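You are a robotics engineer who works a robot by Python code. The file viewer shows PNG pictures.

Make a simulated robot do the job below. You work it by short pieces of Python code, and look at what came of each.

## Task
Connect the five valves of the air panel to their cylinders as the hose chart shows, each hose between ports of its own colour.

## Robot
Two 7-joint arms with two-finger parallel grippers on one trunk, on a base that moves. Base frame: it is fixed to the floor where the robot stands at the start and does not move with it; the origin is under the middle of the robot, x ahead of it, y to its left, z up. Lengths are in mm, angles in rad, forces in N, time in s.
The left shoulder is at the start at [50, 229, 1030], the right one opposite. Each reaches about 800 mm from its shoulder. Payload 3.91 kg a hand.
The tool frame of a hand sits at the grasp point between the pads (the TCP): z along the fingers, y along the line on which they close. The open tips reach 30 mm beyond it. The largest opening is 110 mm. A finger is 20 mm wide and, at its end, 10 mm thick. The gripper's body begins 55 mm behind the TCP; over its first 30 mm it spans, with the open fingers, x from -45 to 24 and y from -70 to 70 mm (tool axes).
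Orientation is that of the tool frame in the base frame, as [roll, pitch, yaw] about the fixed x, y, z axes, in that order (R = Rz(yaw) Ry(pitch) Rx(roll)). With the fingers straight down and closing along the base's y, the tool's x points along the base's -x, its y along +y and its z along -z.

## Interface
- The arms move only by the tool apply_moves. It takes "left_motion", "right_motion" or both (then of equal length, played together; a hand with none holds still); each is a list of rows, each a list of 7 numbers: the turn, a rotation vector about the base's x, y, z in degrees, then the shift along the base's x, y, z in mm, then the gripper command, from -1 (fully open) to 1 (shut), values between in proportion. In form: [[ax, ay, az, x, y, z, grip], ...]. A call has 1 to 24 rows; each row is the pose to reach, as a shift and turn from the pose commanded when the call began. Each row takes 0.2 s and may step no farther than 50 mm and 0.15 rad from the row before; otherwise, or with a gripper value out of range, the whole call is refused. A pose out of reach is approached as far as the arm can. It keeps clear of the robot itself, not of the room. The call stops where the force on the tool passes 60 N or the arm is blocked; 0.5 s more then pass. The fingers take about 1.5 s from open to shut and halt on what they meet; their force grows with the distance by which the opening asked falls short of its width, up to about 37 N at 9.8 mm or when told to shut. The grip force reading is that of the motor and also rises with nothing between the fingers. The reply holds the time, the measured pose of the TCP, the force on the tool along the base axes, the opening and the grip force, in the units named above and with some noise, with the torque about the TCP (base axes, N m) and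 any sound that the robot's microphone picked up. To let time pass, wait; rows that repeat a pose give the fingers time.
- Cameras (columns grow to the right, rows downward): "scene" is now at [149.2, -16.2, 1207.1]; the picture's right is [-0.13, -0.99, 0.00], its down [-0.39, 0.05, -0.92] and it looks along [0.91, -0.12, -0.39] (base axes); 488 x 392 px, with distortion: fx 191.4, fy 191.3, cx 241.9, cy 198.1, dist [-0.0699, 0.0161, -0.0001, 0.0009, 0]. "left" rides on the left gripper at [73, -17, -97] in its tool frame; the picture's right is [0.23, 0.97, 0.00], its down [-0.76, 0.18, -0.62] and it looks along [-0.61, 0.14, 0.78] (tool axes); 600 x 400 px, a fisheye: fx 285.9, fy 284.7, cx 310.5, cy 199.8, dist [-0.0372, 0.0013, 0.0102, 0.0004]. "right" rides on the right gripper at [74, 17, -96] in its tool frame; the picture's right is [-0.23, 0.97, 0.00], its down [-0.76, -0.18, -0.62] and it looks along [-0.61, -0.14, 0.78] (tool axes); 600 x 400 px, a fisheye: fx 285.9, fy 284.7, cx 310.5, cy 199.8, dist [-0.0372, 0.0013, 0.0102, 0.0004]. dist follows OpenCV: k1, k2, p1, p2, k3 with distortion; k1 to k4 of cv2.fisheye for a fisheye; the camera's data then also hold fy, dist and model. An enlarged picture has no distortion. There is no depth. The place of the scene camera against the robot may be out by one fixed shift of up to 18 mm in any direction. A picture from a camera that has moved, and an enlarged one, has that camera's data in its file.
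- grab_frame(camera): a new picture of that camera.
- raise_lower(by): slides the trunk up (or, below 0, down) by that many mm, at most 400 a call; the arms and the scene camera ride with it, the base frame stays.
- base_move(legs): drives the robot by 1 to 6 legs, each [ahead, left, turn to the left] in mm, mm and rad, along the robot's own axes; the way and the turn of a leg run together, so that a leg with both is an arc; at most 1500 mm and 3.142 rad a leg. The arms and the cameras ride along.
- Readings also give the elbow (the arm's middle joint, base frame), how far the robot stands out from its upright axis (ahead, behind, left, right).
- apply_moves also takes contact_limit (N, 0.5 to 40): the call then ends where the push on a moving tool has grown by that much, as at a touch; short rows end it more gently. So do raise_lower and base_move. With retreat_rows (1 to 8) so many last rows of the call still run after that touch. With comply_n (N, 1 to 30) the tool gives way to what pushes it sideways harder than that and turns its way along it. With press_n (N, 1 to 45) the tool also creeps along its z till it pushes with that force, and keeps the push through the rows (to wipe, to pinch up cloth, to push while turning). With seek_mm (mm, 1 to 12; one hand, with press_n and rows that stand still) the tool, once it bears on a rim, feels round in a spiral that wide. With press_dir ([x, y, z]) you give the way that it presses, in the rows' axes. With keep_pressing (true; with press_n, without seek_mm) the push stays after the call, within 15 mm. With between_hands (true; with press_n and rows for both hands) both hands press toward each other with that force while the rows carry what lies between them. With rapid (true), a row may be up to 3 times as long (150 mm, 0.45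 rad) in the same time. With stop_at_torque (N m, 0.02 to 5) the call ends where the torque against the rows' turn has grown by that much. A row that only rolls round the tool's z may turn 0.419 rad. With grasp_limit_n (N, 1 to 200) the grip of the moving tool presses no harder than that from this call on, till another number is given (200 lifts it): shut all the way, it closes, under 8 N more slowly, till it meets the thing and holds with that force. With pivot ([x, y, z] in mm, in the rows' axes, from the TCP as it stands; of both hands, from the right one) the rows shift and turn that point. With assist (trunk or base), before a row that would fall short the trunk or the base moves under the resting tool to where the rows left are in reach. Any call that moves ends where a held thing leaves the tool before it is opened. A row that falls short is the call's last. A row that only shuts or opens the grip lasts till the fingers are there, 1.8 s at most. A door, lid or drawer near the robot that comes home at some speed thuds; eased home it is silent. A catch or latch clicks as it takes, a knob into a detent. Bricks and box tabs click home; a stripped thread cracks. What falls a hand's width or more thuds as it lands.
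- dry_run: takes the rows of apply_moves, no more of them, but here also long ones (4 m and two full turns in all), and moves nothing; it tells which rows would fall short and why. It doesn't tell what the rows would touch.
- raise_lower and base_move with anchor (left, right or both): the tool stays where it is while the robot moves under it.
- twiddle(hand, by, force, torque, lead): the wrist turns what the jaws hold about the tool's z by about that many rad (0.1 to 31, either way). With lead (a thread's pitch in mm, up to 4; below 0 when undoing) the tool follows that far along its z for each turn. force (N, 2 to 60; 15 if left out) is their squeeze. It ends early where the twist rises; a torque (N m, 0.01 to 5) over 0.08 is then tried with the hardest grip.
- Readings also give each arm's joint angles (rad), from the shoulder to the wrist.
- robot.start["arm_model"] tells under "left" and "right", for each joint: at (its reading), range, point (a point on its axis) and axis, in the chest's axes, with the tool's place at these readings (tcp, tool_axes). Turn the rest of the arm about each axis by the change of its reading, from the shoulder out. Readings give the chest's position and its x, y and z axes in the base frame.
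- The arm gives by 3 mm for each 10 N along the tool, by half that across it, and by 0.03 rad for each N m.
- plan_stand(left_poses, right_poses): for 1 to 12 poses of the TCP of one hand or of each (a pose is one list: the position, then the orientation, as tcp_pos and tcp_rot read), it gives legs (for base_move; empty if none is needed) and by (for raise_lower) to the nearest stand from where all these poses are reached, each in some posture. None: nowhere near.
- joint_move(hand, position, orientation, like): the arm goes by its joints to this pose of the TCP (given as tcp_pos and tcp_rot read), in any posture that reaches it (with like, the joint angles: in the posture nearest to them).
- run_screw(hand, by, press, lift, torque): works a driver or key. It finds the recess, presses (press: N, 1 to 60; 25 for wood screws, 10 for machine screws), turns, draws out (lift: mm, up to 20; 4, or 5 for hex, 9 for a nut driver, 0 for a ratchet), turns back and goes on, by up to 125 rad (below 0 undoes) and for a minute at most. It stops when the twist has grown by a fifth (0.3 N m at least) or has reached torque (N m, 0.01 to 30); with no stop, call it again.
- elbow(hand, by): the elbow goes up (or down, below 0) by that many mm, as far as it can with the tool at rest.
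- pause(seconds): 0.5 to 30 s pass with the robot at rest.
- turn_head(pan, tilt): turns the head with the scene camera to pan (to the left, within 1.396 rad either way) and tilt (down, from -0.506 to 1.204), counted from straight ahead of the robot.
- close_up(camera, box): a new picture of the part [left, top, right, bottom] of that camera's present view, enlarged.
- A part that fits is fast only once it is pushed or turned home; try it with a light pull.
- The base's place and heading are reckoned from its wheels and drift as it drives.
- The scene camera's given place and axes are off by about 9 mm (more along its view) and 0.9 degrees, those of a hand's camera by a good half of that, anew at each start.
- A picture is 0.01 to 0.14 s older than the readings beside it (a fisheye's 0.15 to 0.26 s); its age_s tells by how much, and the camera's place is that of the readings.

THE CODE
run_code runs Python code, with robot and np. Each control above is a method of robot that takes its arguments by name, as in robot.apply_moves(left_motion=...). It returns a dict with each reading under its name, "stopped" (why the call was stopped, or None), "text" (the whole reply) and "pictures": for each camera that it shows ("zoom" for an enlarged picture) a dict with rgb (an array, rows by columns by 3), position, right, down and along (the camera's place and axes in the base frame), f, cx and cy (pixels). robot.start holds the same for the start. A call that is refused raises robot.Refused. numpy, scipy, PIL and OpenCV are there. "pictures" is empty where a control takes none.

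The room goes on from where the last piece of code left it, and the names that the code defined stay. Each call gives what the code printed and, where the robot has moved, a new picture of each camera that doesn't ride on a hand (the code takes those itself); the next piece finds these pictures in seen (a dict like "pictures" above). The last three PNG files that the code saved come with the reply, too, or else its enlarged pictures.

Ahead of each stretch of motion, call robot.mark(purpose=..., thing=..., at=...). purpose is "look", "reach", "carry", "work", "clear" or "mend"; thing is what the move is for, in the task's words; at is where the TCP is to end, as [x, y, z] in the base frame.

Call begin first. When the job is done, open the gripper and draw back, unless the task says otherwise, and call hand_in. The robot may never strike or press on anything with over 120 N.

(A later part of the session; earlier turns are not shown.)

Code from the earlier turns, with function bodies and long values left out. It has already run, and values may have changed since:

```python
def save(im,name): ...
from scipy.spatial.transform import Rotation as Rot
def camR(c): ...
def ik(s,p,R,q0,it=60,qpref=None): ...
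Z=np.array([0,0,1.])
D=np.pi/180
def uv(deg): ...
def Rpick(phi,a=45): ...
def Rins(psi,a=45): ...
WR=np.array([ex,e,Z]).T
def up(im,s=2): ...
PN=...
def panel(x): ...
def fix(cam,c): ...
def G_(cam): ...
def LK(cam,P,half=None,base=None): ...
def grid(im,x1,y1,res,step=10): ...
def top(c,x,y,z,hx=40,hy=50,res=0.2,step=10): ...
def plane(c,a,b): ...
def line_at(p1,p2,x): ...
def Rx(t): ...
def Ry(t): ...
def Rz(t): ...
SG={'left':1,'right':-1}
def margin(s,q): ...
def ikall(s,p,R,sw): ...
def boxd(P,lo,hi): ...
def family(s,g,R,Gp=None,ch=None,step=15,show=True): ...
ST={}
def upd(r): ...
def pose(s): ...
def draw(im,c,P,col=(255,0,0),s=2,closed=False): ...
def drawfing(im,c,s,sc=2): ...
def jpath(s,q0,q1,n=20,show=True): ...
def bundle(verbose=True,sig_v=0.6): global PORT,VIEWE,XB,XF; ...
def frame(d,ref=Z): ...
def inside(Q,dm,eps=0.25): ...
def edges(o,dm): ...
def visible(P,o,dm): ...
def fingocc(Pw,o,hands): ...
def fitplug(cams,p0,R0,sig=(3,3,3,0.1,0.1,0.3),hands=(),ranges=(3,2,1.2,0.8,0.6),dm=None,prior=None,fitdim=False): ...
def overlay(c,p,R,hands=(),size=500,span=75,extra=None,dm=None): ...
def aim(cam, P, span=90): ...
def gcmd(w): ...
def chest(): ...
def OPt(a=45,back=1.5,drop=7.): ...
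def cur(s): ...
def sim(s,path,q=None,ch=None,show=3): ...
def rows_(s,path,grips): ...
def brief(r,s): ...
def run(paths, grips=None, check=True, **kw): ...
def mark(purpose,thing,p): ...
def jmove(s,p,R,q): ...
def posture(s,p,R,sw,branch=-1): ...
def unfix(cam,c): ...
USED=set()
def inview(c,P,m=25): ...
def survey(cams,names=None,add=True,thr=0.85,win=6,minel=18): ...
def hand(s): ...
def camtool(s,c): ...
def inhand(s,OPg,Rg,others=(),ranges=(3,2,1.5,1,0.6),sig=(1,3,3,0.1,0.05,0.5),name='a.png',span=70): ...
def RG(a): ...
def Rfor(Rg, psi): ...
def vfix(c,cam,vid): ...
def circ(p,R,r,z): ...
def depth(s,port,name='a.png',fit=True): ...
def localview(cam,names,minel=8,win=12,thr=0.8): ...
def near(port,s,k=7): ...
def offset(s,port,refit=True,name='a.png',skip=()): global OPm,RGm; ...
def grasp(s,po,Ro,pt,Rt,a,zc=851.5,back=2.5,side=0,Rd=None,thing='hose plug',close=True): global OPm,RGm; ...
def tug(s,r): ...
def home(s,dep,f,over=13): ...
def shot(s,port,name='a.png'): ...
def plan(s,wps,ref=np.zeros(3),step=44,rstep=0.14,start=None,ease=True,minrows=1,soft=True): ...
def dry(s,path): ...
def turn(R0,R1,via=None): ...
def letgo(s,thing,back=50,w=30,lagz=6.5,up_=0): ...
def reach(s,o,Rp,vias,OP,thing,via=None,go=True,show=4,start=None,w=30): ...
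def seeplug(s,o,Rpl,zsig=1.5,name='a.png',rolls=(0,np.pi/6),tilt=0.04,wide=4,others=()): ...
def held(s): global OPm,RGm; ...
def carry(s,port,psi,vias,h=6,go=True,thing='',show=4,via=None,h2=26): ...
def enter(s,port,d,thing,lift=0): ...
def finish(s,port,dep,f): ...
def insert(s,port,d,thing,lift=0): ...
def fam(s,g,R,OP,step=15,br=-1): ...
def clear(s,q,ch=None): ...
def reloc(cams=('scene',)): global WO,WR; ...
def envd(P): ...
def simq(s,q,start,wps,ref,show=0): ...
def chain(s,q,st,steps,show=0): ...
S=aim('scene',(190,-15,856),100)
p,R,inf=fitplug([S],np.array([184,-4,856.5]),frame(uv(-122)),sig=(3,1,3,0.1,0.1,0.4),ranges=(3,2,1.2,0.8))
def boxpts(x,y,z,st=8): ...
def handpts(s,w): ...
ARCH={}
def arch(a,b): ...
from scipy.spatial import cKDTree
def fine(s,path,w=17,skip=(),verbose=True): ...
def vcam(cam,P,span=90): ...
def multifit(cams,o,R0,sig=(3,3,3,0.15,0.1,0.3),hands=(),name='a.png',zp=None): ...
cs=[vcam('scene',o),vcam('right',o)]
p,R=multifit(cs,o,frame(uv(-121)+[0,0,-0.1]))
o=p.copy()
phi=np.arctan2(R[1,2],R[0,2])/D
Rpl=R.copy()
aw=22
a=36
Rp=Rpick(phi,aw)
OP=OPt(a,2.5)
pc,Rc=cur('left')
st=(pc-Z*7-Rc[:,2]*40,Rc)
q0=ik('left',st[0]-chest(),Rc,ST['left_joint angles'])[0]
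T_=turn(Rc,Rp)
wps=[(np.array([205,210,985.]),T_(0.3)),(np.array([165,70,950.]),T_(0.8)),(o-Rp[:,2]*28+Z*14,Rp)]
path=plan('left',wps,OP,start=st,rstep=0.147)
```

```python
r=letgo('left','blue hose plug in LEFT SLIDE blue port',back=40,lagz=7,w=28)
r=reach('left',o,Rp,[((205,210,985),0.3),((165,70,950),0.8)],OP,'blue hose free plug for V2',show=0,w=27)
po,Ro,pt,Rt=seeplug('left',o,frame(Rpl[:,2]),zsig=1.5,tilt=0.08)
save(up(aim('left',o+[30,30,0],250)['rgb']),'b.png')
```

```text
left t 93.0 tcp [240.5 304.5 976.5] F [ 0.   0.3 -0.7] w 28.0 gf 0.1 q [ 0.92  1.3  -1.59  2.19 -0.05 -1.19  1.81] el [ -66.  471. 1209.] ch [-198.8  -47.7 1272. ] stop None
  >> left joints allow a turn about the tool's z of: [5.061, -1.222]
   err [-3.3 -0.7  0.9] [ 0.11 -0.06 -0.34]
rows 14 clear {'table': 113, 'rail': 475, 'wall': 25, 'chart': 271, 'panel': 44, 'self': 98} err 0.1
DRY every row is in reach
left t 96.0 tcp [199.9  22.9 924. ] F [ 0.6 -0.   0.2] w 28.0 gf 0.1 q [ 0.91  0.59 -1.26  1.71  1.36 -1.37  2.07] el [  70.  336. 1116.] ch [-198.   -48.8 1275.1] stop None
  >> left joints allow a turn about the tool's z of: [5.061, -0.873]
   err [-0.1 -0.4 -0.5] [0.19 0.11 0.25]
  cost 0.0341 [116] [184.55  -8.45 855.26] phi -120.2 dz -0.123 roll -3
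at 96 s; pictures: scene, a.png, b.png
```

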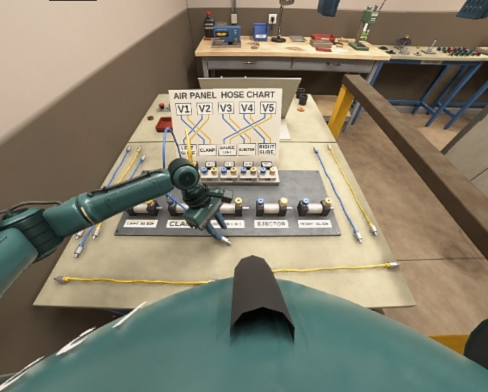

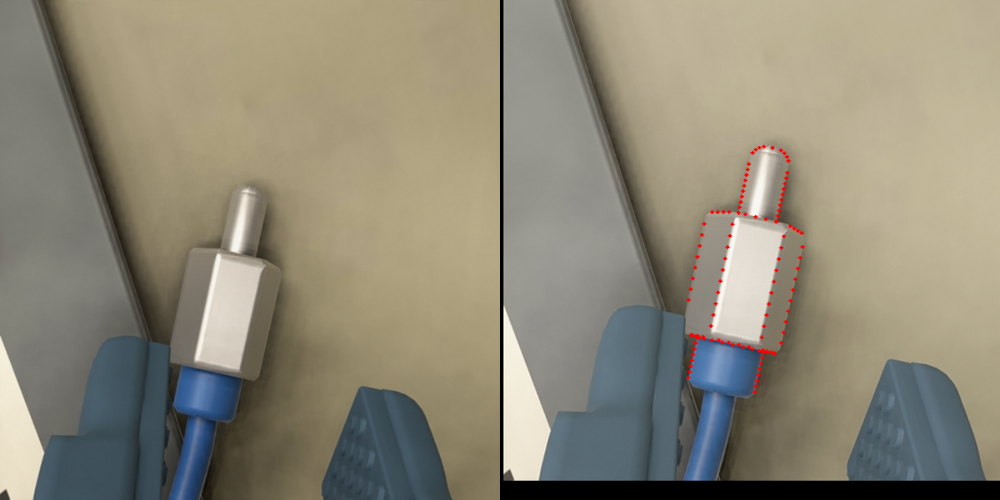

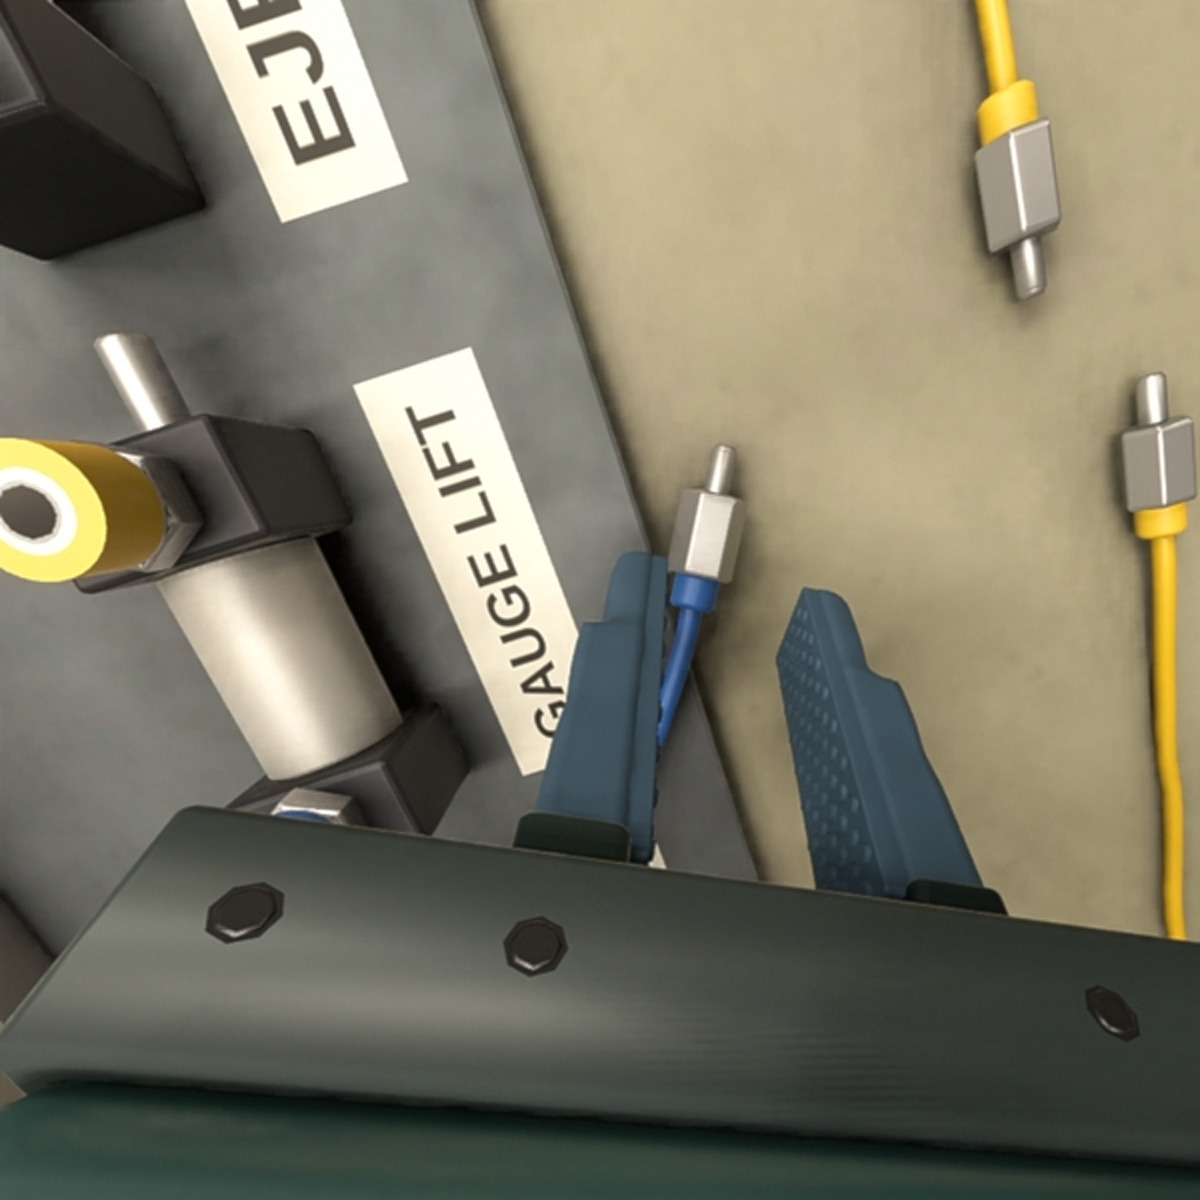

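```python
ph=np.arctan2(Ro[1,2],Ro[0,2])/D;n_=uv(ph-90);pc,Rc=cur('left');off=pc-pt
def at(C,aw_,ph_=None):
    R_=Rpick(ph if ph_ is None else ph_,aw_);return (C-R_@[-10,0,30]+off,R_@Rt.T@Rc)
C=po-uv(ph)*19;C[2]=860
path=[at(C+Z*20-uv(ph)*8,22),at(C+Z*7-uv(ph)*3,22),at(C+Z*1,22),at(C+n_*3,22),at(C+n_*11,23),at(C+n_*19,25),at(C+n_*24-Z*4,27),at(C+n_*26-Z*7,28),at(C+n_*25-Z*7.5,28)]
fine('left',path,28);mark('reach','blue hose free plug for V2',path[-1][0])
r=run({'left':path},{'left':[gcmd(28)]*4+[gcmd(24)]*5})
po,Ro,pt,Rt=seeplug('left',po+n_*22,frame(uv(ph)+[0,0,-0.1]),zsig=2,tilt=0.12)
print((po-pt)@Rt,Rt.T@Ro[:,2],'corner',pt+Rt@[-10,0,30])
```

```text
fine {'body-port': (20, 'GLb', 2)}
left t 98.0 tcp [175.8  23.1 884.7] F [ 1.  -0.4 -0.4] w 23.9 gf 0.0 q [ 0.8   0.62 -1.26  1.68  1.39 -1.26  1.95] el [  44.  348. 1094.] ch [-198.   -48.8 1275.1] stop None
  >> left joints allow a turn about the tool's z of: [4.887, -1.047]
   err [ 0.2 -2.1  1.2] [ 0.14 -0.11  0.17]
  cost 0.0299 [88] [165.88   3.01 854.88] phi -120.5 dz -0.029 roll -4
[ 8.08 -2.8  37.76] [0.87 0.   0.49] corner [173.36  21.35 853.27]
at 98 s; pictures: scene, a.png
```

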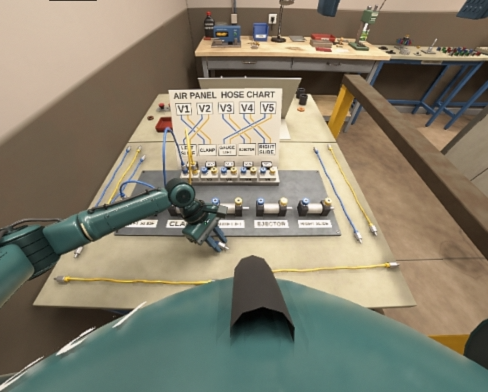

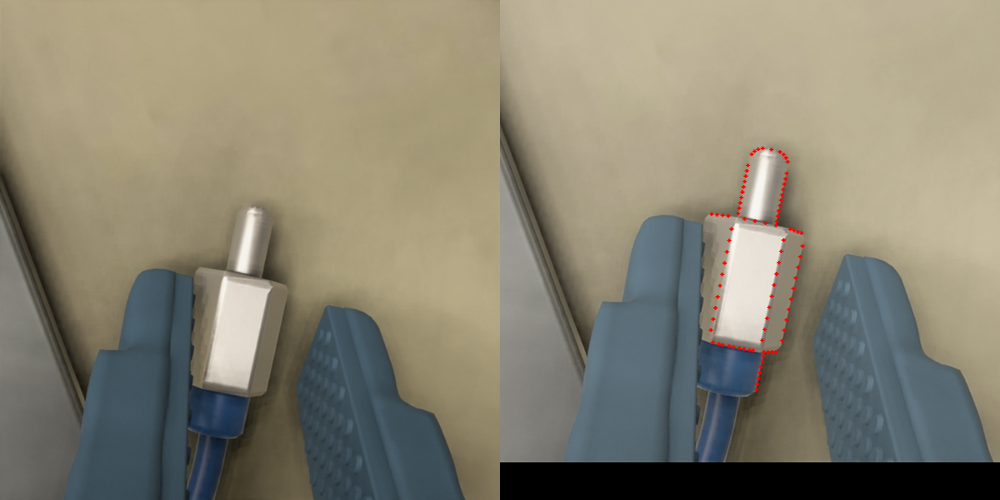

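```python
a=34;ph=np.arctan2(Ro[1,2],Ro[0,2])/D;pc,Rc=cur('left');off=pc-pt
C=po-uv(ph)*(20*np.cos(a*D)+2.8);C[2]=848.8;g=at(C,a);fine('left',[g],24)
mark('reach','blue hose free plug for V2',g[0])
r=run({'left':[at((C+pt+Rt@[-10,0,30])/2,31),g]})
f=(np.array(r['left_wrist_force'])@WR)[2]
r=run({'left':[(g[0]+Z*max(0,f-2)*0.5,g[1])]*3},{'left':1.},check=False)
OPm=OPt(a,2.8,6.5);RGm=RG(a);held('left');RGm=RG(a)
pc,Rc=cur('left');Ri=Rfor(RGm,52);T_=turn(Rc,Ri);o1=pc+Rc@OPm;hover=PORT['V2b']+Z*19
wps=[(o1+Z*30+[-3,3,0],T_(0.05)),(np.array([205,10,975.]),T_(0.5)),(np.array([330,30,1020.]),T_(0.92)),(hover+[-8,-8,40],T_(0.99)),(hover,Ri)]
path=plan('left',wps,OPm,rstep=0.147);sim('left',path,show=2);fine('left',path,17,skip=('V2b',))
print([round(np.linalg.norm(p+R@OPm-PORT['LSb'])) for p,R in path])
```

```text
fine {'body-port': (14, 'GLb', 0), 'body-block': (15, '', 0), 'body-hose': (9, 'V1y', 0)}
left t 98.8 tcp [179.1  27.  881. ] F [-2.1  1.5  4.5] w 24.2 gf 0.5 q [ 0.76  0.62 -1.22  1.61  1.51 -1.24  1.82] el [  41.  345. 1089.] ch [-198.7  -48.5 1275.2] stop None
  >> left joints allow a turn about the tool's z of: [4.712, -1.222]
   err [-0.6  0.6  2.7] [ 0.09 -0.14  0.32]
left t 99.4 tcp [179.6  26.6 880.6] F [-0.1  0.5  2.7] w 16.7 gf 37.6 q [ 0.76  0.62 -1.22  1.6   1.51 -1.25  1.82] el [  44.  346. 1091.] ch [-198.3  -48.8 1275.1] stop None
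  >> left joints allow a turn about the tool's z of: [4.712, -1.222]
   err [-0.   0.2  1.1] [-0.06  0.06  0.31]
  held [10.18 -0.02 35.12] [0.82 0.   0.57] cost 0.037 axis over corner 7.0
1 [176.  26. 936.] [ 0.89  0.64 -1.26  1.82  1.37 -1.37  2.08] [  59.  349. 1117.] 0.1
3 [186.  20. 979.] [ 1.06  0.54 -1.33  1.91  1.22 -1.58  2.29] [  94.  324. 1144.] 0.0
5 [ 204.   14. 1009.] [ 1.19  0.41 -1.41  1.89  1.11 -1.78  2.39] [ 124.  285. 1170.] 0.0
7 [ 237.   10. 1034.] [ 1.31  0.27 -1.51  1.79  1.01 -1.93  2.39] [ 146.  245. 1199.] 0.0
9 [ 291.   12. 1050.] [ 1.41  0.15 -1.65  1.58  0.88 -1.98  2.29] [ 157.  206. 1225.] 0.0
11 [ 360.   30. 1043.] [ 1.44  0.08 -1.76  1.31  0.76 -1.86  2.15] [ 159.  184. 1232.] 0.0
13 [ 421.   64. 1002.] [ 1.38  0.02 -1.85  0.99  0.67 -1.64  2.04] [ 155.  168. 1210.] 0.0
15 [425.  68. 973.] [ 1.32 -0.01 -1.88  0.9   0.64 -1.58  2.05] [ 151.  158. 1193.] 0.1
16 [425.  68. 972.] [ 1.32 -0.01 -1.88  0.9   0.64 -1.58  2.05] [ 150.  158. 1193.] 0.0
rows 17 clear {'table': 83, 'rail': 365, 'wall': 147, 'chart': 133, 'panel': 27, 'self': 41} err 0.1
   fine {'fing-port': (13, 'V1y', 15), 'fing-hose': (20, 'V1y', 14), 'body-hose': (24, 'V1y', 0)}
[350, 346, 342, 339, 336, 333, 329, 324, 319, 315, 311, 302, 293, 284, 280, 278, 278]
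at 99 s; pictures: scene, a.png
```

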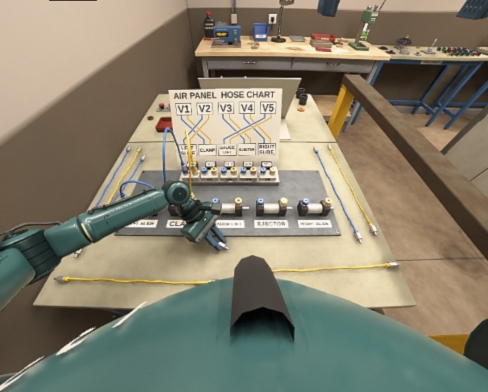

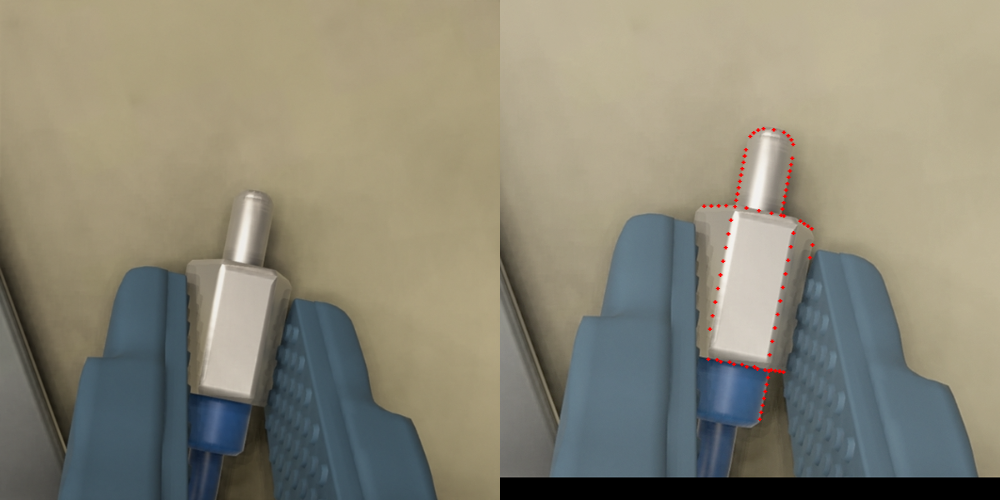

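```python
wps=[(o1+Z*30+[-3,3,0],T_(0.05)),(np.array([200,25,975.]),T_(0.5)),(np.array([318,48,1045.]),T_(0.95)),(hover+[-15,-14,65],T_(0.995)),(hover,Ri)]
path=plan('left',wps,OPm,rstep=0.147);sim('left',path,show=3);fine('left',path,17,skip=('V2b',));dry('left',path)
print([round(np.linalg.norm(p+R@OPm-PORT['LSb'])) for p,R in path])
```

```text
2 [178.  29. 958.] [ 0.97  0.62 -1.29  1.89  1.29 -1.47  2.19] [  73.  344. 1131.] 0.0
5 [ 199.   28. 1008.] [ 1.18  0.46 -1.4   1.94  1.11 -1.78  2.39] [ 118.  300. 1169.] 0.0
8 [ 246.   28. 1058.] [ 1.38  0.28 -1.55  1.81  0.99 -2.01  2.38] [ 150.  246. 1219.] 0.0
11 [ 333.   36. 1071.] [ 1.53  0.12 -1.8   1.48  0.84 -1.94  2.23] [ 161.  199. 1257.] 0.0
14 [ 422.   63. 1002.] [ 1.4   0.01 -1.91  0.98  0.72 -1.62  2.06] [ 156.  163. 1217.] 0.0
17 [425.  68. 972.] [ 1.35 -0.02 -1.93  0.9   0.69 -1.56  2.07] [ 152.  156. 1199.] 0.0
rows 18 clear {'table': 83, 'rail': 382, 'wall': 146, 'chart': 133, 'panel': 27, 'self': 41} err 0.1
   fine {'fing-port': (13, 'V1y', 16), 'fing-hose': (20, 'V1y', 15), 'body-hose': (24, 'V1y', 0)}
DRY every row is in reach
[351, 344, 338, 332, 326, 321, 316, 312, 309, 306, 304, 300, 298, 296, 285, 280, 278, 278]
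at 99 s; pictures: scene
```

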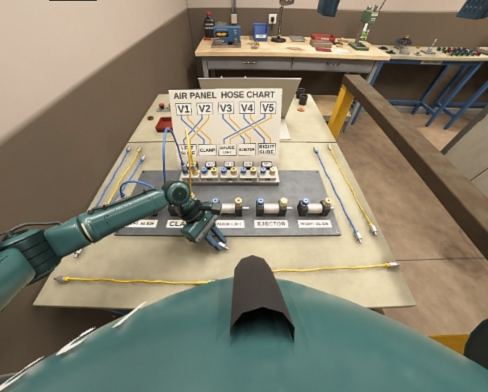

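```python
mark('carry','blue hose plug to V2 blue port',path[-1][0])
r=run({'left':path[:12]})
save(up(aim('scene',(340,160,1030),420)['rgb']),'a.png');save(up(aim('left',(330,200,1030),400)['rgb'][::-1,::-1]),'b.png')
```

```text
left t 102.3 tcp [ 335.2   37.2 1071.1] F [-0.6  0.6 -0.3] w 16.7 gf 36.4 q [ 1.7   0.07 -2.02  1.48  1.07 -1.78  2.34] el [ 160.  182. 1302.] ch [-197.8  -48.7 1274.7] stop None
  >> left joints allow a turn about the tool's z of: [5.411, -0.873]
   err [2.2 0.7 0.1] [ 0.07 -0.12  0.08]
at 103 s; pictures: scene, a.png, b.png
```

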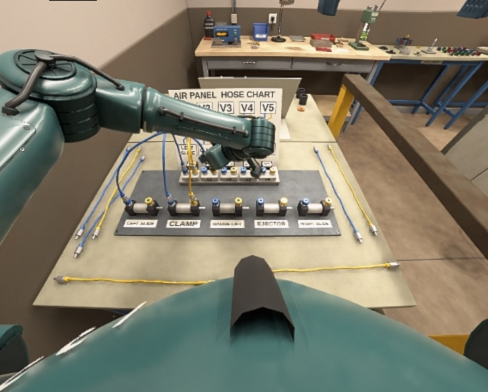

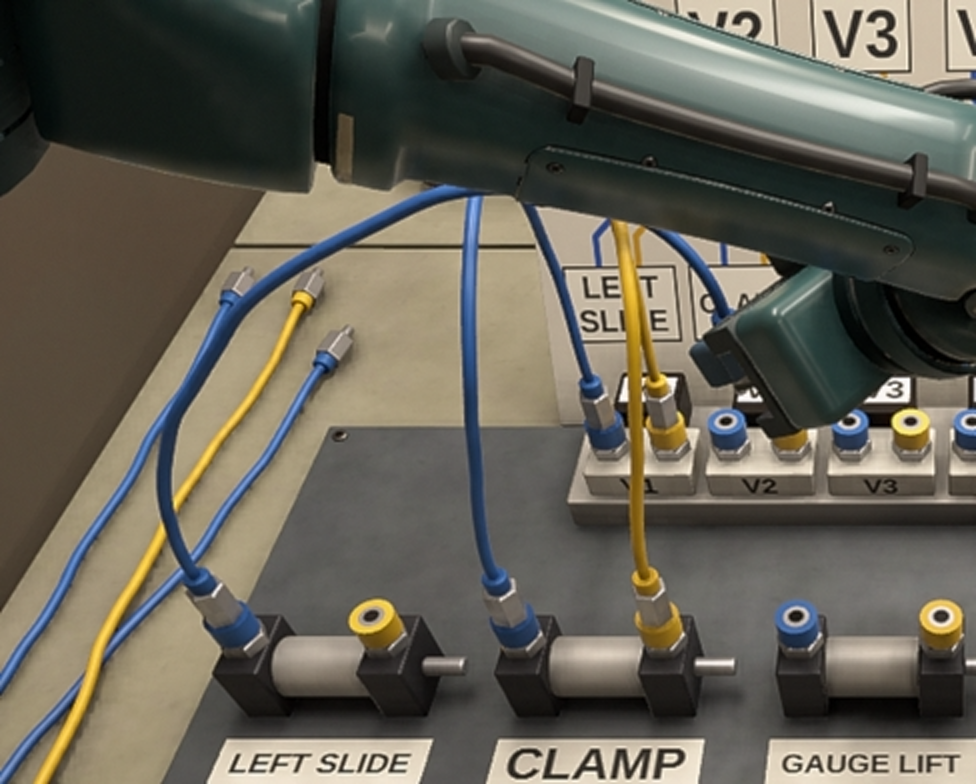

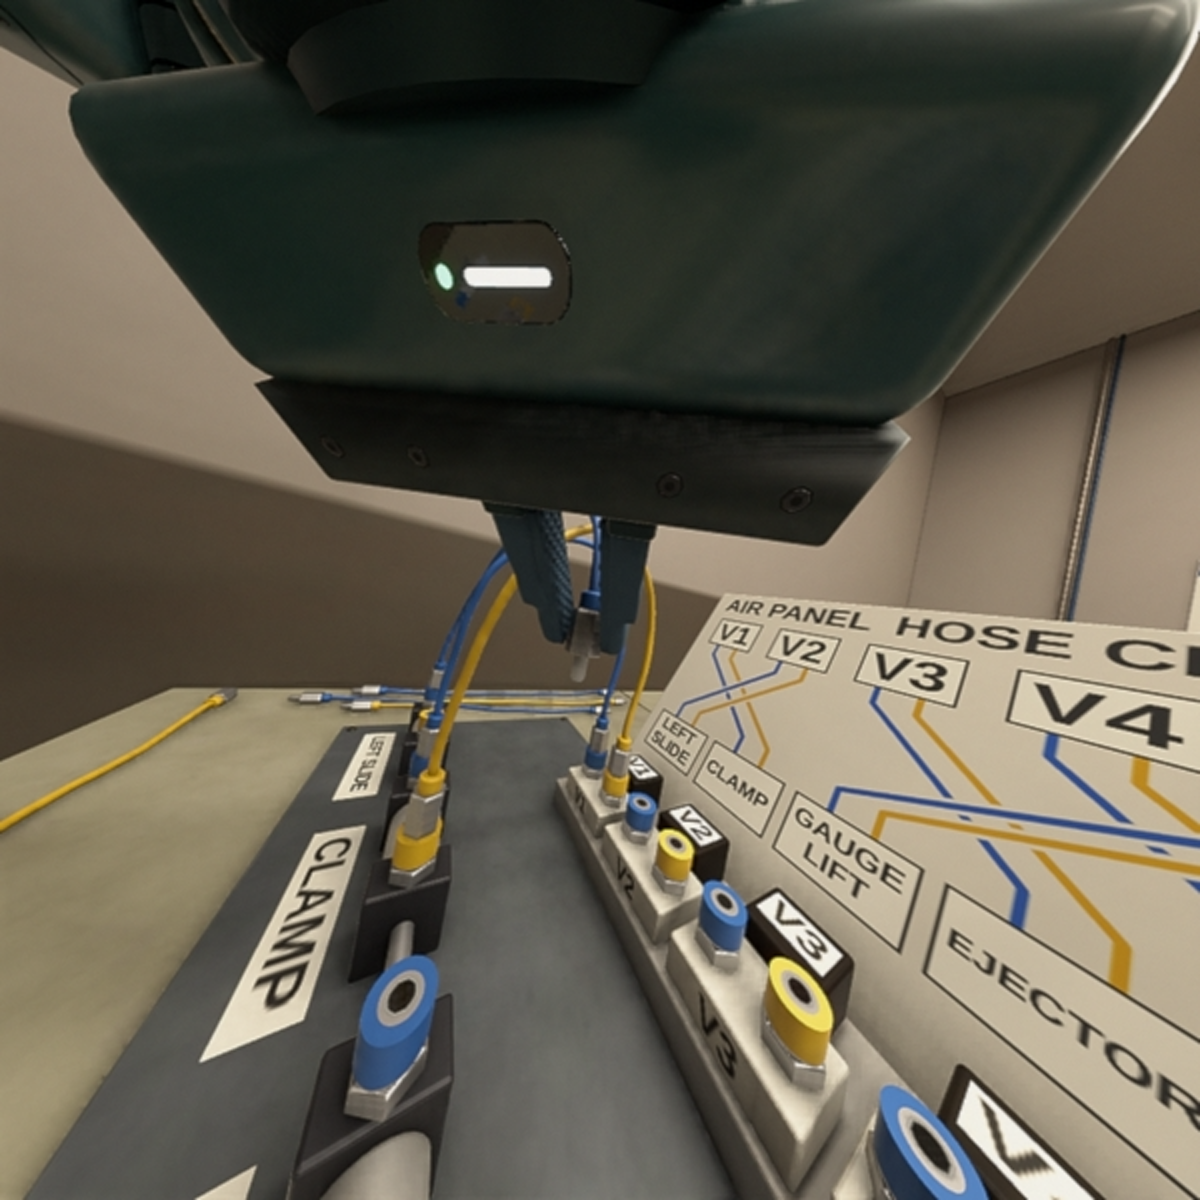

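```python
path=plan('left',[(hover+[-18,-12,55],T_(0.995)),(hover,Ri)],OPm,rstep=0.147,step=38);sim('left',path,show=0)
mark('carry','blue hose plug to V2 blue port',path[-1][0])
r=run({'left':path})
save(up(aim('left',(380,200,1030),400)['rgb'][::-1,::-1]),'b.png')
d=offset('left','V2b')
```

```text
rows 7 clear {'table': 91, 'rail': 384, 'wall': 318, 'chart': 133, 'panel': 34, 'self': 38} err 0.0
left t 104.5 tcp [424.1  67.4 971.2] F [-0.   0.4  0. ] w 16.7 gf 36.8 q [ 1.44 -0.07 -2.16  0.89  0.92 -1.48  2.15] el [ 156.  142. 1226.] ch [-199.   -46.6 1275.4] stop None
  >> left joints allow a turn about the tool's z of: [5.236, -0.873]
   err [-0.7 -0.7 -0.6] [ 0.09 -0.13  0.06]
left 4 mean off [0.68 1.6  0.  ]
  view ['V2b', 'V2y', 'V3b', 'V3y'] [ 0.08 -0.64 -0.33] [-0.08  0.    0.  ] res 0.6
  in hand [10.61 -0.15 35.04] [ 0.84 -0.    0.54] cost 0.043
  tip - port [-0.12 -2.3   5.57] dir [-0.01 -0.01 -1.  ]
at 104 s; pictures: scene, b.png, ports.png, a.png
```

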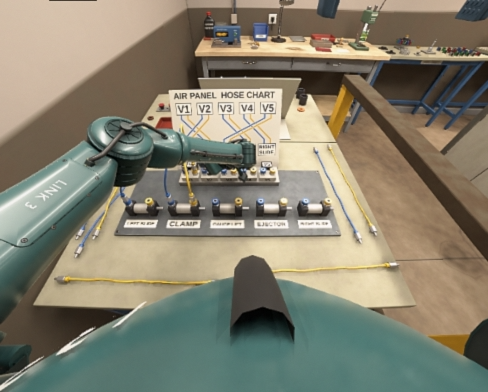

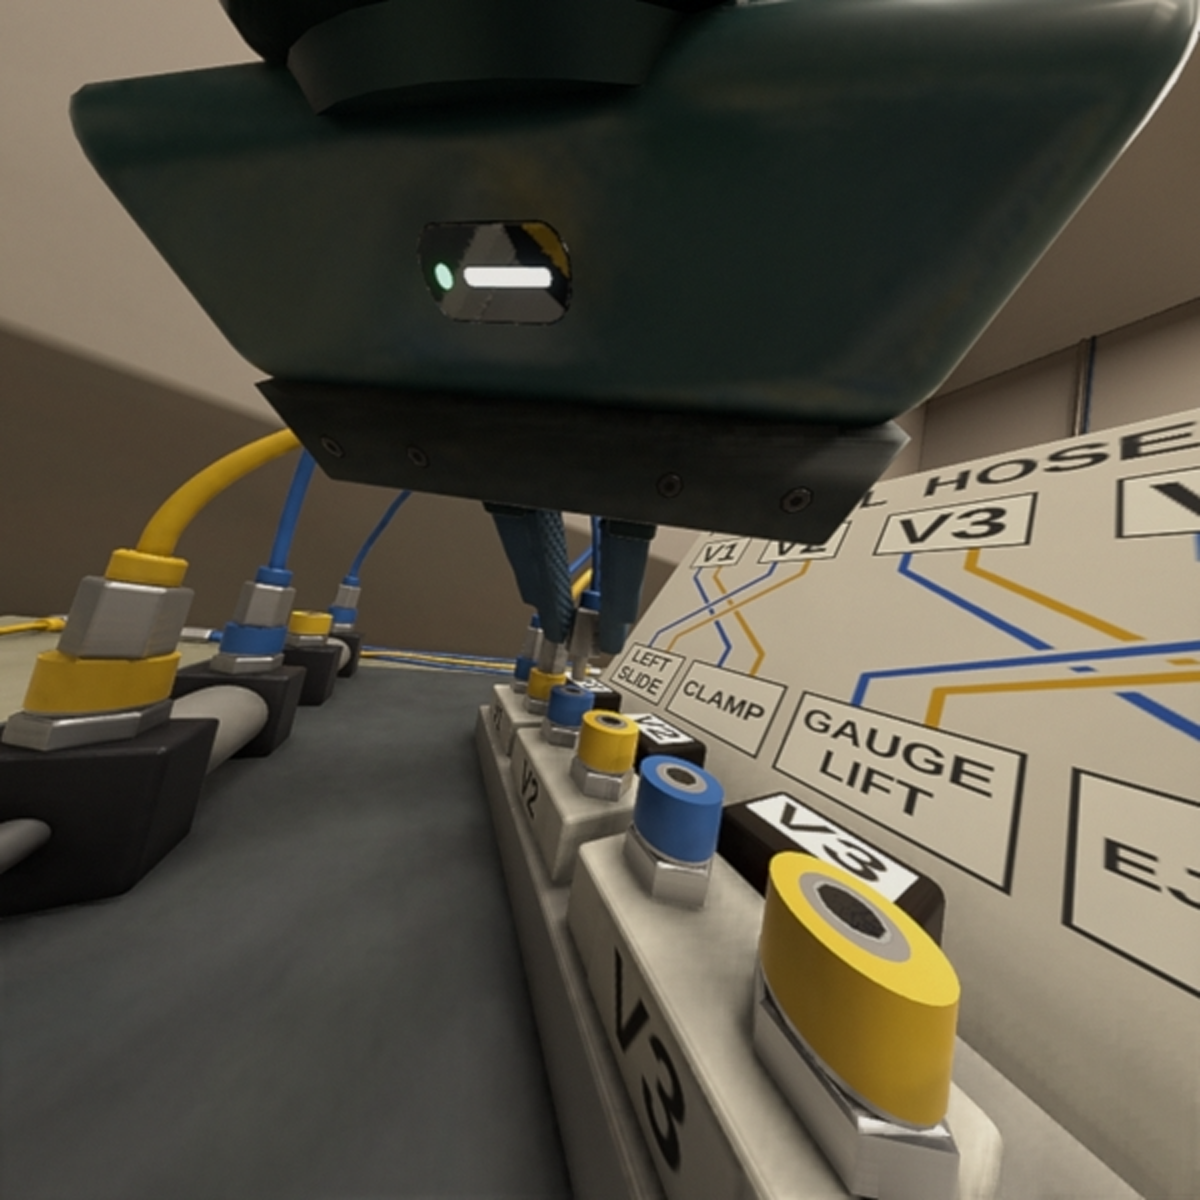

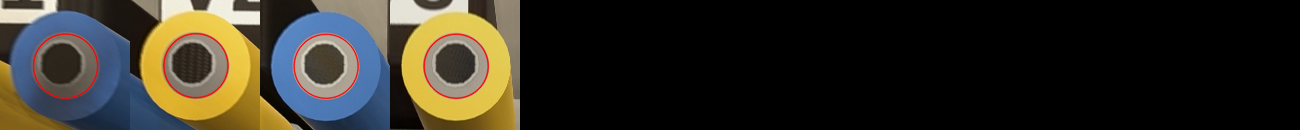

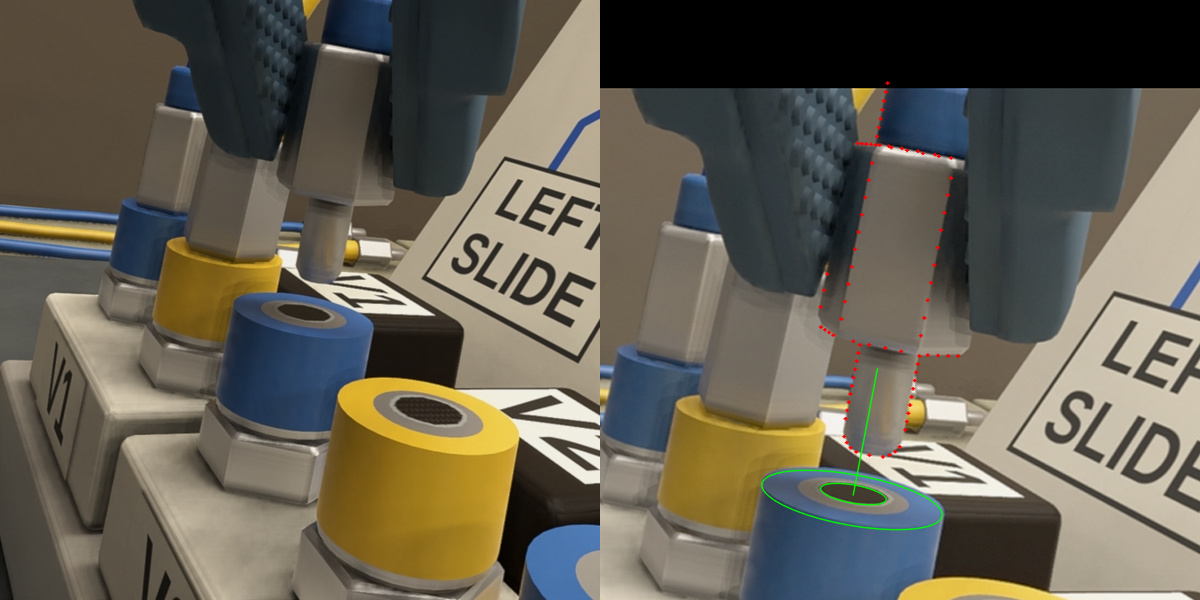

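```python
d=insert('left','V2b',d,'blue hose plug into V2 blue port')
```

```text
left t 105.8 tcp [423.4  69.9 960.9] F [-1.6 -0.1  4.2] w 16.7 gf 37.1 q [ 1.42 -0.07 -2.17  0.87  0.91 -1.46  2.15] el [ 154.  140. 1220.] ch [-199.7  -47.5 1275.8] stop None
  >> left joints allow a turn about the tool's z of: [5.236, -0.873]
   err [-1.5 -0.5  0.1] [ 0.18 -0.2   0.06]
entered 4.6 F [-1.6 -0.1  4.2]
left t 107.3 tcp [424.4  69.5 952.8] F [-4.3 -2.1 20.2] w 16.7 gf 37.0 q [ 1.38 -0.08 -2.15  0.83  0.86 -1.46  2.15] el [ 153.  137. 1205.] ch [-202.   -49.3 1272.4] stop None
  >> left joints allow a turn about the tool's z of: [5.236, -0.873]
  >> heard: snap
   err [-0.6 -0.9 12.4] [ 0.69 -1.04  0.11]
left t 107.9 tcp [424.5  70.1 952.4] F [  2.3  -1.9 -11.9] w 16.7 gf 37.1 q [ 1.4  -0.06 -2.13  0.88  0.87 -1.47  2.15] el [ 155.  147. 1211.] ch [-197.3  -47.2 1271.3] stop None
  >> left joints allow a turn about the tool's z of: [5.236, -1.396]
   err [-0.4 -0.4 -7.4] [-0.55  0.45 -0.12]
SEATED V2b
at 108 s; pictures: scene, a.png
```

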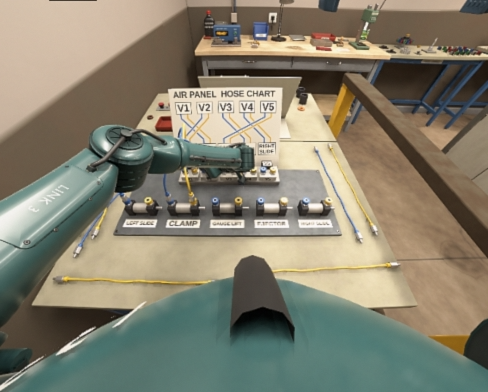

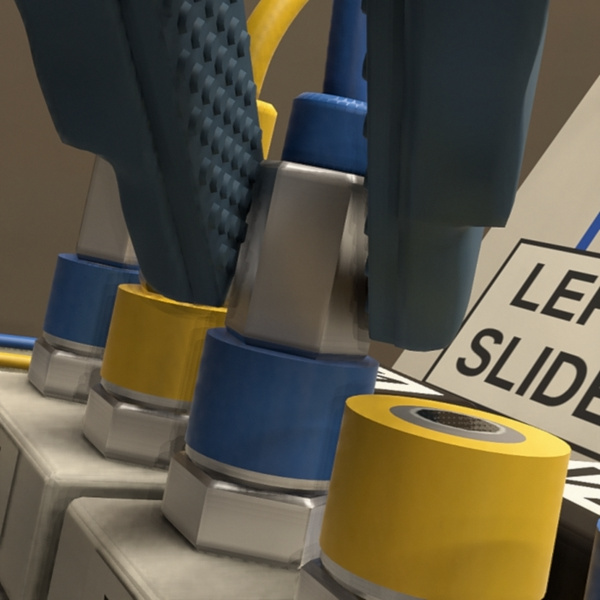

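```python
ARCH['V2b']=arch('V2b','LSb')
S=aim('scene',(64,478,856),100);save(top(S,64,470,856,hx=40,hy=50),'b.png')
p,R=multifit([S],np.array([64,478,856.]),frame(uv(90)),zp=(856,0.7,0.02))
o=p.copy();phi=np.arctan2(R[1,2],R[0,2])/D
pc,Rc=cur('left');pr=pc-Z*7
for a,psi in((34,15),(40,10)):
    Rp=Rpick(phi,a);OP=OPt(a,2.8);Ri=Rins(psi,a);T1=turn(Rc,Rp,Rins(10,88));T2=turn(Rp,Ri);hv=PORT['LSy']+Z*19;print(a,psi)
    chain('left',ST['left_joint angles'],(pr,Rc),[([(pr-Rc[:,2]*50+Z*10+Rc@OP,Rc)],OP),
      ([(np.array([300,10,1010.]),T1(0.15)),(np.array([170,100,985.]),T1(0.5)),(np.array([90,340,935.]),T1(0.92)),(o-Rp[:,2]*28+Z*14,Rp),(o,Rp)],OP),
      ([(o+Z*28+[8,-8,0],T2(0.03)),(np.array([170,350,945.]),T2(0.3)),(np.array([245,270,975.]),T2(0.7)),(hv+Z*26,T2(0.99)),(hv,Ri),(hv-Z*19-Ri[:,2]*40,Ri)],OP)],show=3 if a==34 else 0)
```

```text
cost 0.0519 [102] [ 66.44 478.51 855.98] phi 89.9 dz 0.018
34 15
2 [400.  38. 990.] [ 1.48 -0.08 -2.09  1.02  0.91 -1.6   2.19] [ 158.  140. 1233.] 0.0
3 [399.  38. 991.] [ 1.48 -0.08 -2.09  1.02  0.91 -1.61  2.19] [ 158.  140. 1233.] 0.0
rows 4 clear {'table': 89, 'rail': 370, 'wall': 341, 'chart': 142, 'panel': 27, 'self': 36} err 0.0
   end [ 1.48 -0.08 -2.09  1.02  0.91 -1.61  2.19] [ 158.  140. 1233.]
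2 [ 306.   -1. 1040.] [ 1.63  0.07 -1.93  1.54  1.08 -1.72  2.22] [ 163.  183. 1282.] 0.0
5 [ 227.   32. 1038.] [ 1.64  0.38 -1.83  1.95  1.22 -1.58  2.04] [ 148.  278. 1285.] 0.0
8 [ 180.   99. 1021.] [ 1.59  0.75 -1.81  2.11  1.42 -1.38  1.56] [  92.  380. 1272.] 0.0
11 [ 154.  148. 1007.] [ 1.6   0.84 -1.88  2.14  1.47 -1.45  1.1 ] [  73.  401. 1273.] 0.0
14 [133. 202. 993.] [ 1.62  0.92 -1.98  2.18  1.42 -1.54  0.66] [  55.  417. 1273.] 0.0
17 [111. 268. 975.] [ 1.64  1.04 -2.13  2.23  1.24 -1.6   0.21] [  23.  441. 1272.] 0.0
20 [ 81. 366. 948.] [ 1.67  1.32 -2.33  2.25  0.9  -1.55 -0.3 ] [ -57.  479. 1266.] 0.0
23 [ 66. 449. 887.] [ 1.59  1.43 -2.46  2.05  0.66 -1.3  -0.54] [ -90.  487. 1257.] 0.0
25 [ 66. 451. 879.] [ 1.57  1.41 -2.47  2.03  0.66 -1.28 -0.52] [ -85.  486. 1255.] 0.0
rows 26 clear {'table': 55, 'rail': 362, 'wall': 7, 'chart': 189, 'panel': 52, 'self': 41} err 0.1
   end [ 1.57  1.41 -2.47  2.03  0.66 -1.28 -0.52] [ -85.  486. 1255.]
2 [114. 397. 947.] [ 1.74  1.46 -2.33  2.17  0.85 -1.36 -0.39] [ -98.  488. 1266.] 0.0
5 [176. 322. 981.] [ 1.76  1.3  -2.21  2.19  0.96 -1.29  0.07] [ -48.  476. 1278.] 0.0
8 [ 208.  283. 1001.] [ 1.73  1.27 -2.13  2.24  0.85 -1.19  0.53] [ -40.  473. 1277.] 0.0
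11 [ 235.  260. 1008.] [ 1.62  1.24 -2.07  2.26  0.57 -1.13  1.05] [ -29.  469. 1268.] 0.0
14 [ 270.  247. 1003.] [ 1.47  1.14 -2.01  2.2   0.25 -1.17  1.61] [  -3.  456. 1247.] 0.0
17 [249. 238. 974.] [ 1.3   1.08 -2.02  2.21 -0.02 -1.31  1.94] [   5.  448. 1219.] 0.0
19 [242. 236. 975.] [ 1.29  1.09 -2.02  2.23 -0.03 -1.33  1.94] [   3.  448. 1219.] 0.0
rows 20 clear {'table': 81, 'rail': 652, 'wall': 6, 'chart': 314, 'panel': 75, 'self': 126} err 0.1
   end [ 1.29  1.09 -2.02  2.23 -0.03 -1.33  1.94] [   3.  448. 1219.]
40 10
rows 4 clear {'table': 89, 'rail': 370, 'wall': 341, 'chart': 142, 'panel': 27, 'self': 36} err 0.0
   end [ 1.48 -0.08 -2.09  1.02  0.91 -1.61  2.19] [ 158.  140. 1233.]
rows 26 clear {'table': 46, 'rail': 361, 'wall': 14, 'chart': 190, 'panel': 52, 'self': 41} err 0.1
   end [ 1.56  1.3  -2.53  2.02  0.62 -1.36 -0.39] [ -55.  478. 1254.]
rows 20 clear {'table': 72, 'rail': 671, 'wall': 11, 'chart': 316, 'panel': 83, 'self': 147} err 0.1
   end [ 1.36  1.17 -2.01  2.24  0.12 -1.15  1.79] [ -15.  460. 1235.]
at 108 s; pictures: b.png, a.png
```

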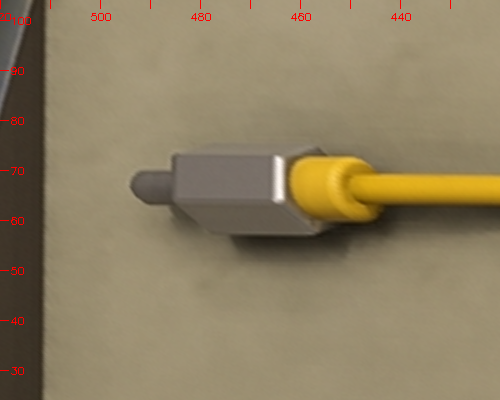

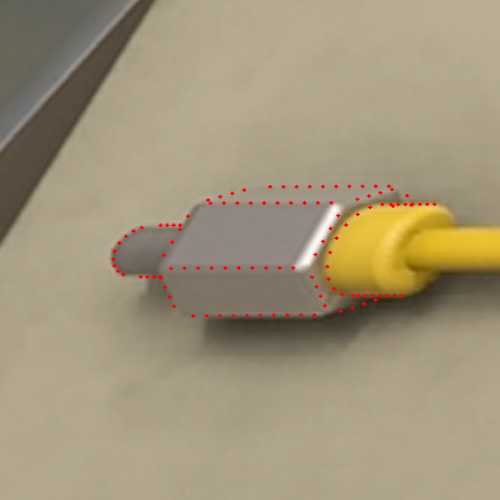

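```python
Rr=vcam('right',np.array([93,-42,856.]))
p,R=multifit([Rr],np.array([93,-42,856.]),frame(uv(90)),zp=(856,0.7,0.02))
o=p.copy();phi=np.arctan2(R[1,2],R[0,2])/D
for a in(34,28,24):
    Rp=Rpick(phi,a);OP=OPt(a,2.8);print(a);fam('left',o-Rp[:,2]*28+Z*14,Rp,OP,step=10)
for a,psi in((30,15),(26,15)):
    Rp=Rpick(phi,a);OP=OPt(a,2.8);Ri=Rins(psi,a);T1=turn(Rc,Rp,Rins(10,88));T2=turn(Rp,Ri);hv=PORT['LSy']+Z*19;print(a,psi)
    chain('left',ST['left_joint angles'],(pr,Rc),[([(pr-Rc[:,2]*50+Z*10+Rc@OP,Rc)],OP),
      ([(np.array([300,0,1005.]),T1(0.15)),(np.array([170,-30,960.]),T1(0.6)),(o-Rp[:,2]*28+Z*14,Rp),(o,Rp)],OP),
      ([(o+Z*28+[0,8,0],T2(0.03)),(np.array([140,100,935.]),T2(0.3)),(np.array([235,220,975.]),T2(0.75)),(hv+Z*26,T2(0.99)),(hv,Ri),(hv-Z*19-Ri[:,2]*40,Ri)],OP)],show=3 if a==30 else 0)
```

```text
right 7 mean off [ 2.25 -1.24  0.  ]
  view ['GLy', 'EJb', 'GLb', 'EJy', 'RSb', 'V4y', 'RSy'] [-2.25  0.08  0.01] [ 0.11  0.   -0.  ] res 1.0
  cost 0.0479 [110] [ 91.18 -40.05 855.97] phi 91.1 dz 0.005
34
   80 [ 1.14 -0.2  -1.82  1.44  1.27 -1.96  0.19] self 11 [ 123.  102. 1141.]
   90 [ 1.25 -0.23 -1.93  1.44  1.41 -1.84  0.22] self 11 [ 133.   92. 1170.]
   100 [ 1.35 -0.28 -2.03  1.44  1.54 -1.73  0.23] self 9 [ 137.   80. 1200.]
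   110 [ 1.46 -0.33 -2.14  1.44  1.67 -1.61  0.23] self 5 [ 137.   65. 1228.]
   120 [ 1.56 -0.4  -2.23  1.44  1.8  -1.5   0.21] self -1 [ 132.   47. 1255.]
28
   70 [ 1.04 -0.1  -1.69  1.55  1.12 -2.    0.16] self 18 [ 116.  131. 1114.]
   80 [ 1.16 -0.12 -1.8   1.55  1.26 -1.88  0.21] self 21 [ 131.  125. 1145.]
   90 [ 1.27 -0.16 -1.91  1.55  1.39 -1.76  0.24] self 22 [ 141.  115. 1176.]
   100 [ 1.39 -0.2  -2.02  1.55  1.51 -1.64  0.26] self 19 [ 146.  102. 1208.]
   110 [ 1.5  -0.26 -2.12  1.55  1.64 -1.51  0.26] self 15 [ 146.   86. 1239.]
   120 [ 1.6  -0.33 -2.21  1.55  1.76 -1.39  0.24] self 7 [ 141.   67. 1268.]
24
   70 [ 1.04 -0.05 -1.67  1.62  1.11 -1.95  0.17] self 25 [ 119.  146. 1115.]
   80 [ 1.17 -0.07 -1.79  1.62  1.25 -1.83  0.22] self 28 [ 134.  140. 1147.]
   90 [ 1.29 -0.1  -1.9   1.62  1.37 -1.7   0.26] self 29 [ 145.  131. 1180.]
   100 [ 1.41 -0.15 -2.01  1.62  1.49 -1.58  0.28] self 26 [ 151.  117. 1213.]
   110 [ 1.52 -0.21 -2.11  1.62  1.61 -1.45  0.28] self 21 [ 151.  100. 1245.]
   120 [ 1.62 -0.28 -2.21  1.62  1.73 -1.32  0.27] self 13 [ 147.   81. 1275.]
   130 [ 1.73 -0.36 -2.3   1.62  1.86 -1.2   0.24] self 3 [ 137.   59. 1302.]
30 15
2 [400.  38. 990.] [ 1.48 -0.08 -2.09  1.02  0.91 -1.6   2.19] [ 158.  140. 1233.] 0.0
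3 [399.  38. 991.] [ 1.48 -0.08 -2.09  1.02  0.91 -1.61  2.19] [ 158.  140. 1233.] 0.0
rows 4 clear {'table': 89, 'rail': 370, 'wall': 341, 'chart': 142, 'panel': 27, 'self': 36} err 0.0
   end [ 1.48 -0.08 -2.09  1.02  0.91 -1.61  2.19] [ 158.  140. 1233.]
2 [ 306.   -6. 1035.] [ 1.61  0.05 -1.93  1.52  1.07 -1.72  2.22] [ 163.  178. 1278.] 0.0
5 [ 241.  -21. 1031.] [ 1.61  0.16 -1.84  1.76  1.22 -1.63  1.99] [ 162.  213. 1280.] 0.0
8 [ 201.  -29. 1009.] [ 1.55  0.24 -1.79  1.8   1.38 -1.51  1.63] [ 158.  236. 1260.] 0.0
11 [171. -41. 986.] [ 1.48  0.2  -1.78  1.73  1.52 -1.49  1.23] [ 159.  226. 1240.] 0.0
14 [137. -59. 971.] [ 1.46  0.06 -1.84  1.67  1.56 -1.58  0.91] [ 161.  180. 1232.] 0.0
17 [108. -74. 951.] [ 1.42 -0.1  -1.91  1.6   1.56 -1.65  0.58] [ 155.  134. 1220.] 0.0
20 [ 92. -78. 909.] [ 1.35 -0.22 -2.03  1.51  1.5  -1.67  0.25] [ 142.   97. 1198.] 0.0
23 [ 92. -67. 880.] [ 1.3  -0.21 -2.08  1.48  1.45 -1.62  0.24] [ 140.  101. 1183.] 0.0
rows 24 clear {'table': 60, 'rail': 283, 'wall': 257, 'chart': 190, 'panel': 51, 'self': 16} err 0.1
   end [ 1.3  -0.21 -2.08  1.48  1.45 -1.62  0.24] [ 140.  101. 1183.]
2 [106.  -1. 942.] [ 1.49  0.1  -2.03  1.94  1.35 -1.56  0.61] [ 161.  195. 1239.] 0.0
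5 [145.  97. 971.] [ 1.62  0.54 -2.1   2.25  1.05 -1.44  0.85] [ 128.  326. 1275.] 0.0
8 [178. 160. 995.] [ 1.66  0.88 -2.14  2.37  0.74 -1.36  1.04] [  64.  410. 1280.] 0.0
11 [ 214.  207. 1007.] [ 1.6   1.1  -2.13  2.37  0.42 -1.26  1.3 ] [  10.  450. 1266.] 0.0
14 [ 264.  240. 1002.] [ 1.46  1.12 -2.07  2.22  0.11 -1.22  1.71] [   3.  453. 1246.] 0.0
17 [247. 238. 971.] [ 1.29  1.06 -2.08  2.2  -0.13 -1.35  2.01] [  11.  444. 1216.] 0.0
19 [240. 236. 971.] [ 1.28  1.06 -2.08  2.22 -0.14 -1.37  2.01] [   9.  444. 1215.] 0.0
rows 20 clear {'table': 80, 'rail': 306, 'wall': 42, 'chart': 316, 'panel': 73, 'self': 24} err 0.1
   end [ 1.28  1.06 -2.08  2.22 -0.14 -1.37  2.01] [   9.  444. 1215.]
26 15
rows 4 clear {'table': 89, 'rail': 370, 'wall': 341, 'chart': 142, 'panel': 27, 'self': 36} err 0.0
   end [ 1.48 -0.08 -2.09  1.02  0.91 -1.61  2.19] [ 158.  140. 1233.]
rows 24 clear {'table': 65, 'rail': 298, 'wall': 254, 'chart': 190, 'panel': 51, 'self': 23} err 0.1
   end [ 1.32 -0.16 -2.07  1.55  1.43 -1.56  0.25] [ 144.  115. 1187.]
rows 20 clear {'table': 68, 'rail': 319, 'wall': 40, 'chart': 317, 'panel': 69, 'self': 30} err 0.1
   end [ 1.23  1.04 -2.09  2.2  -0.25 -1.42  2.06] [  11.  441. 1205.]
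at 108 s; pictures: ports.png, a.png
```

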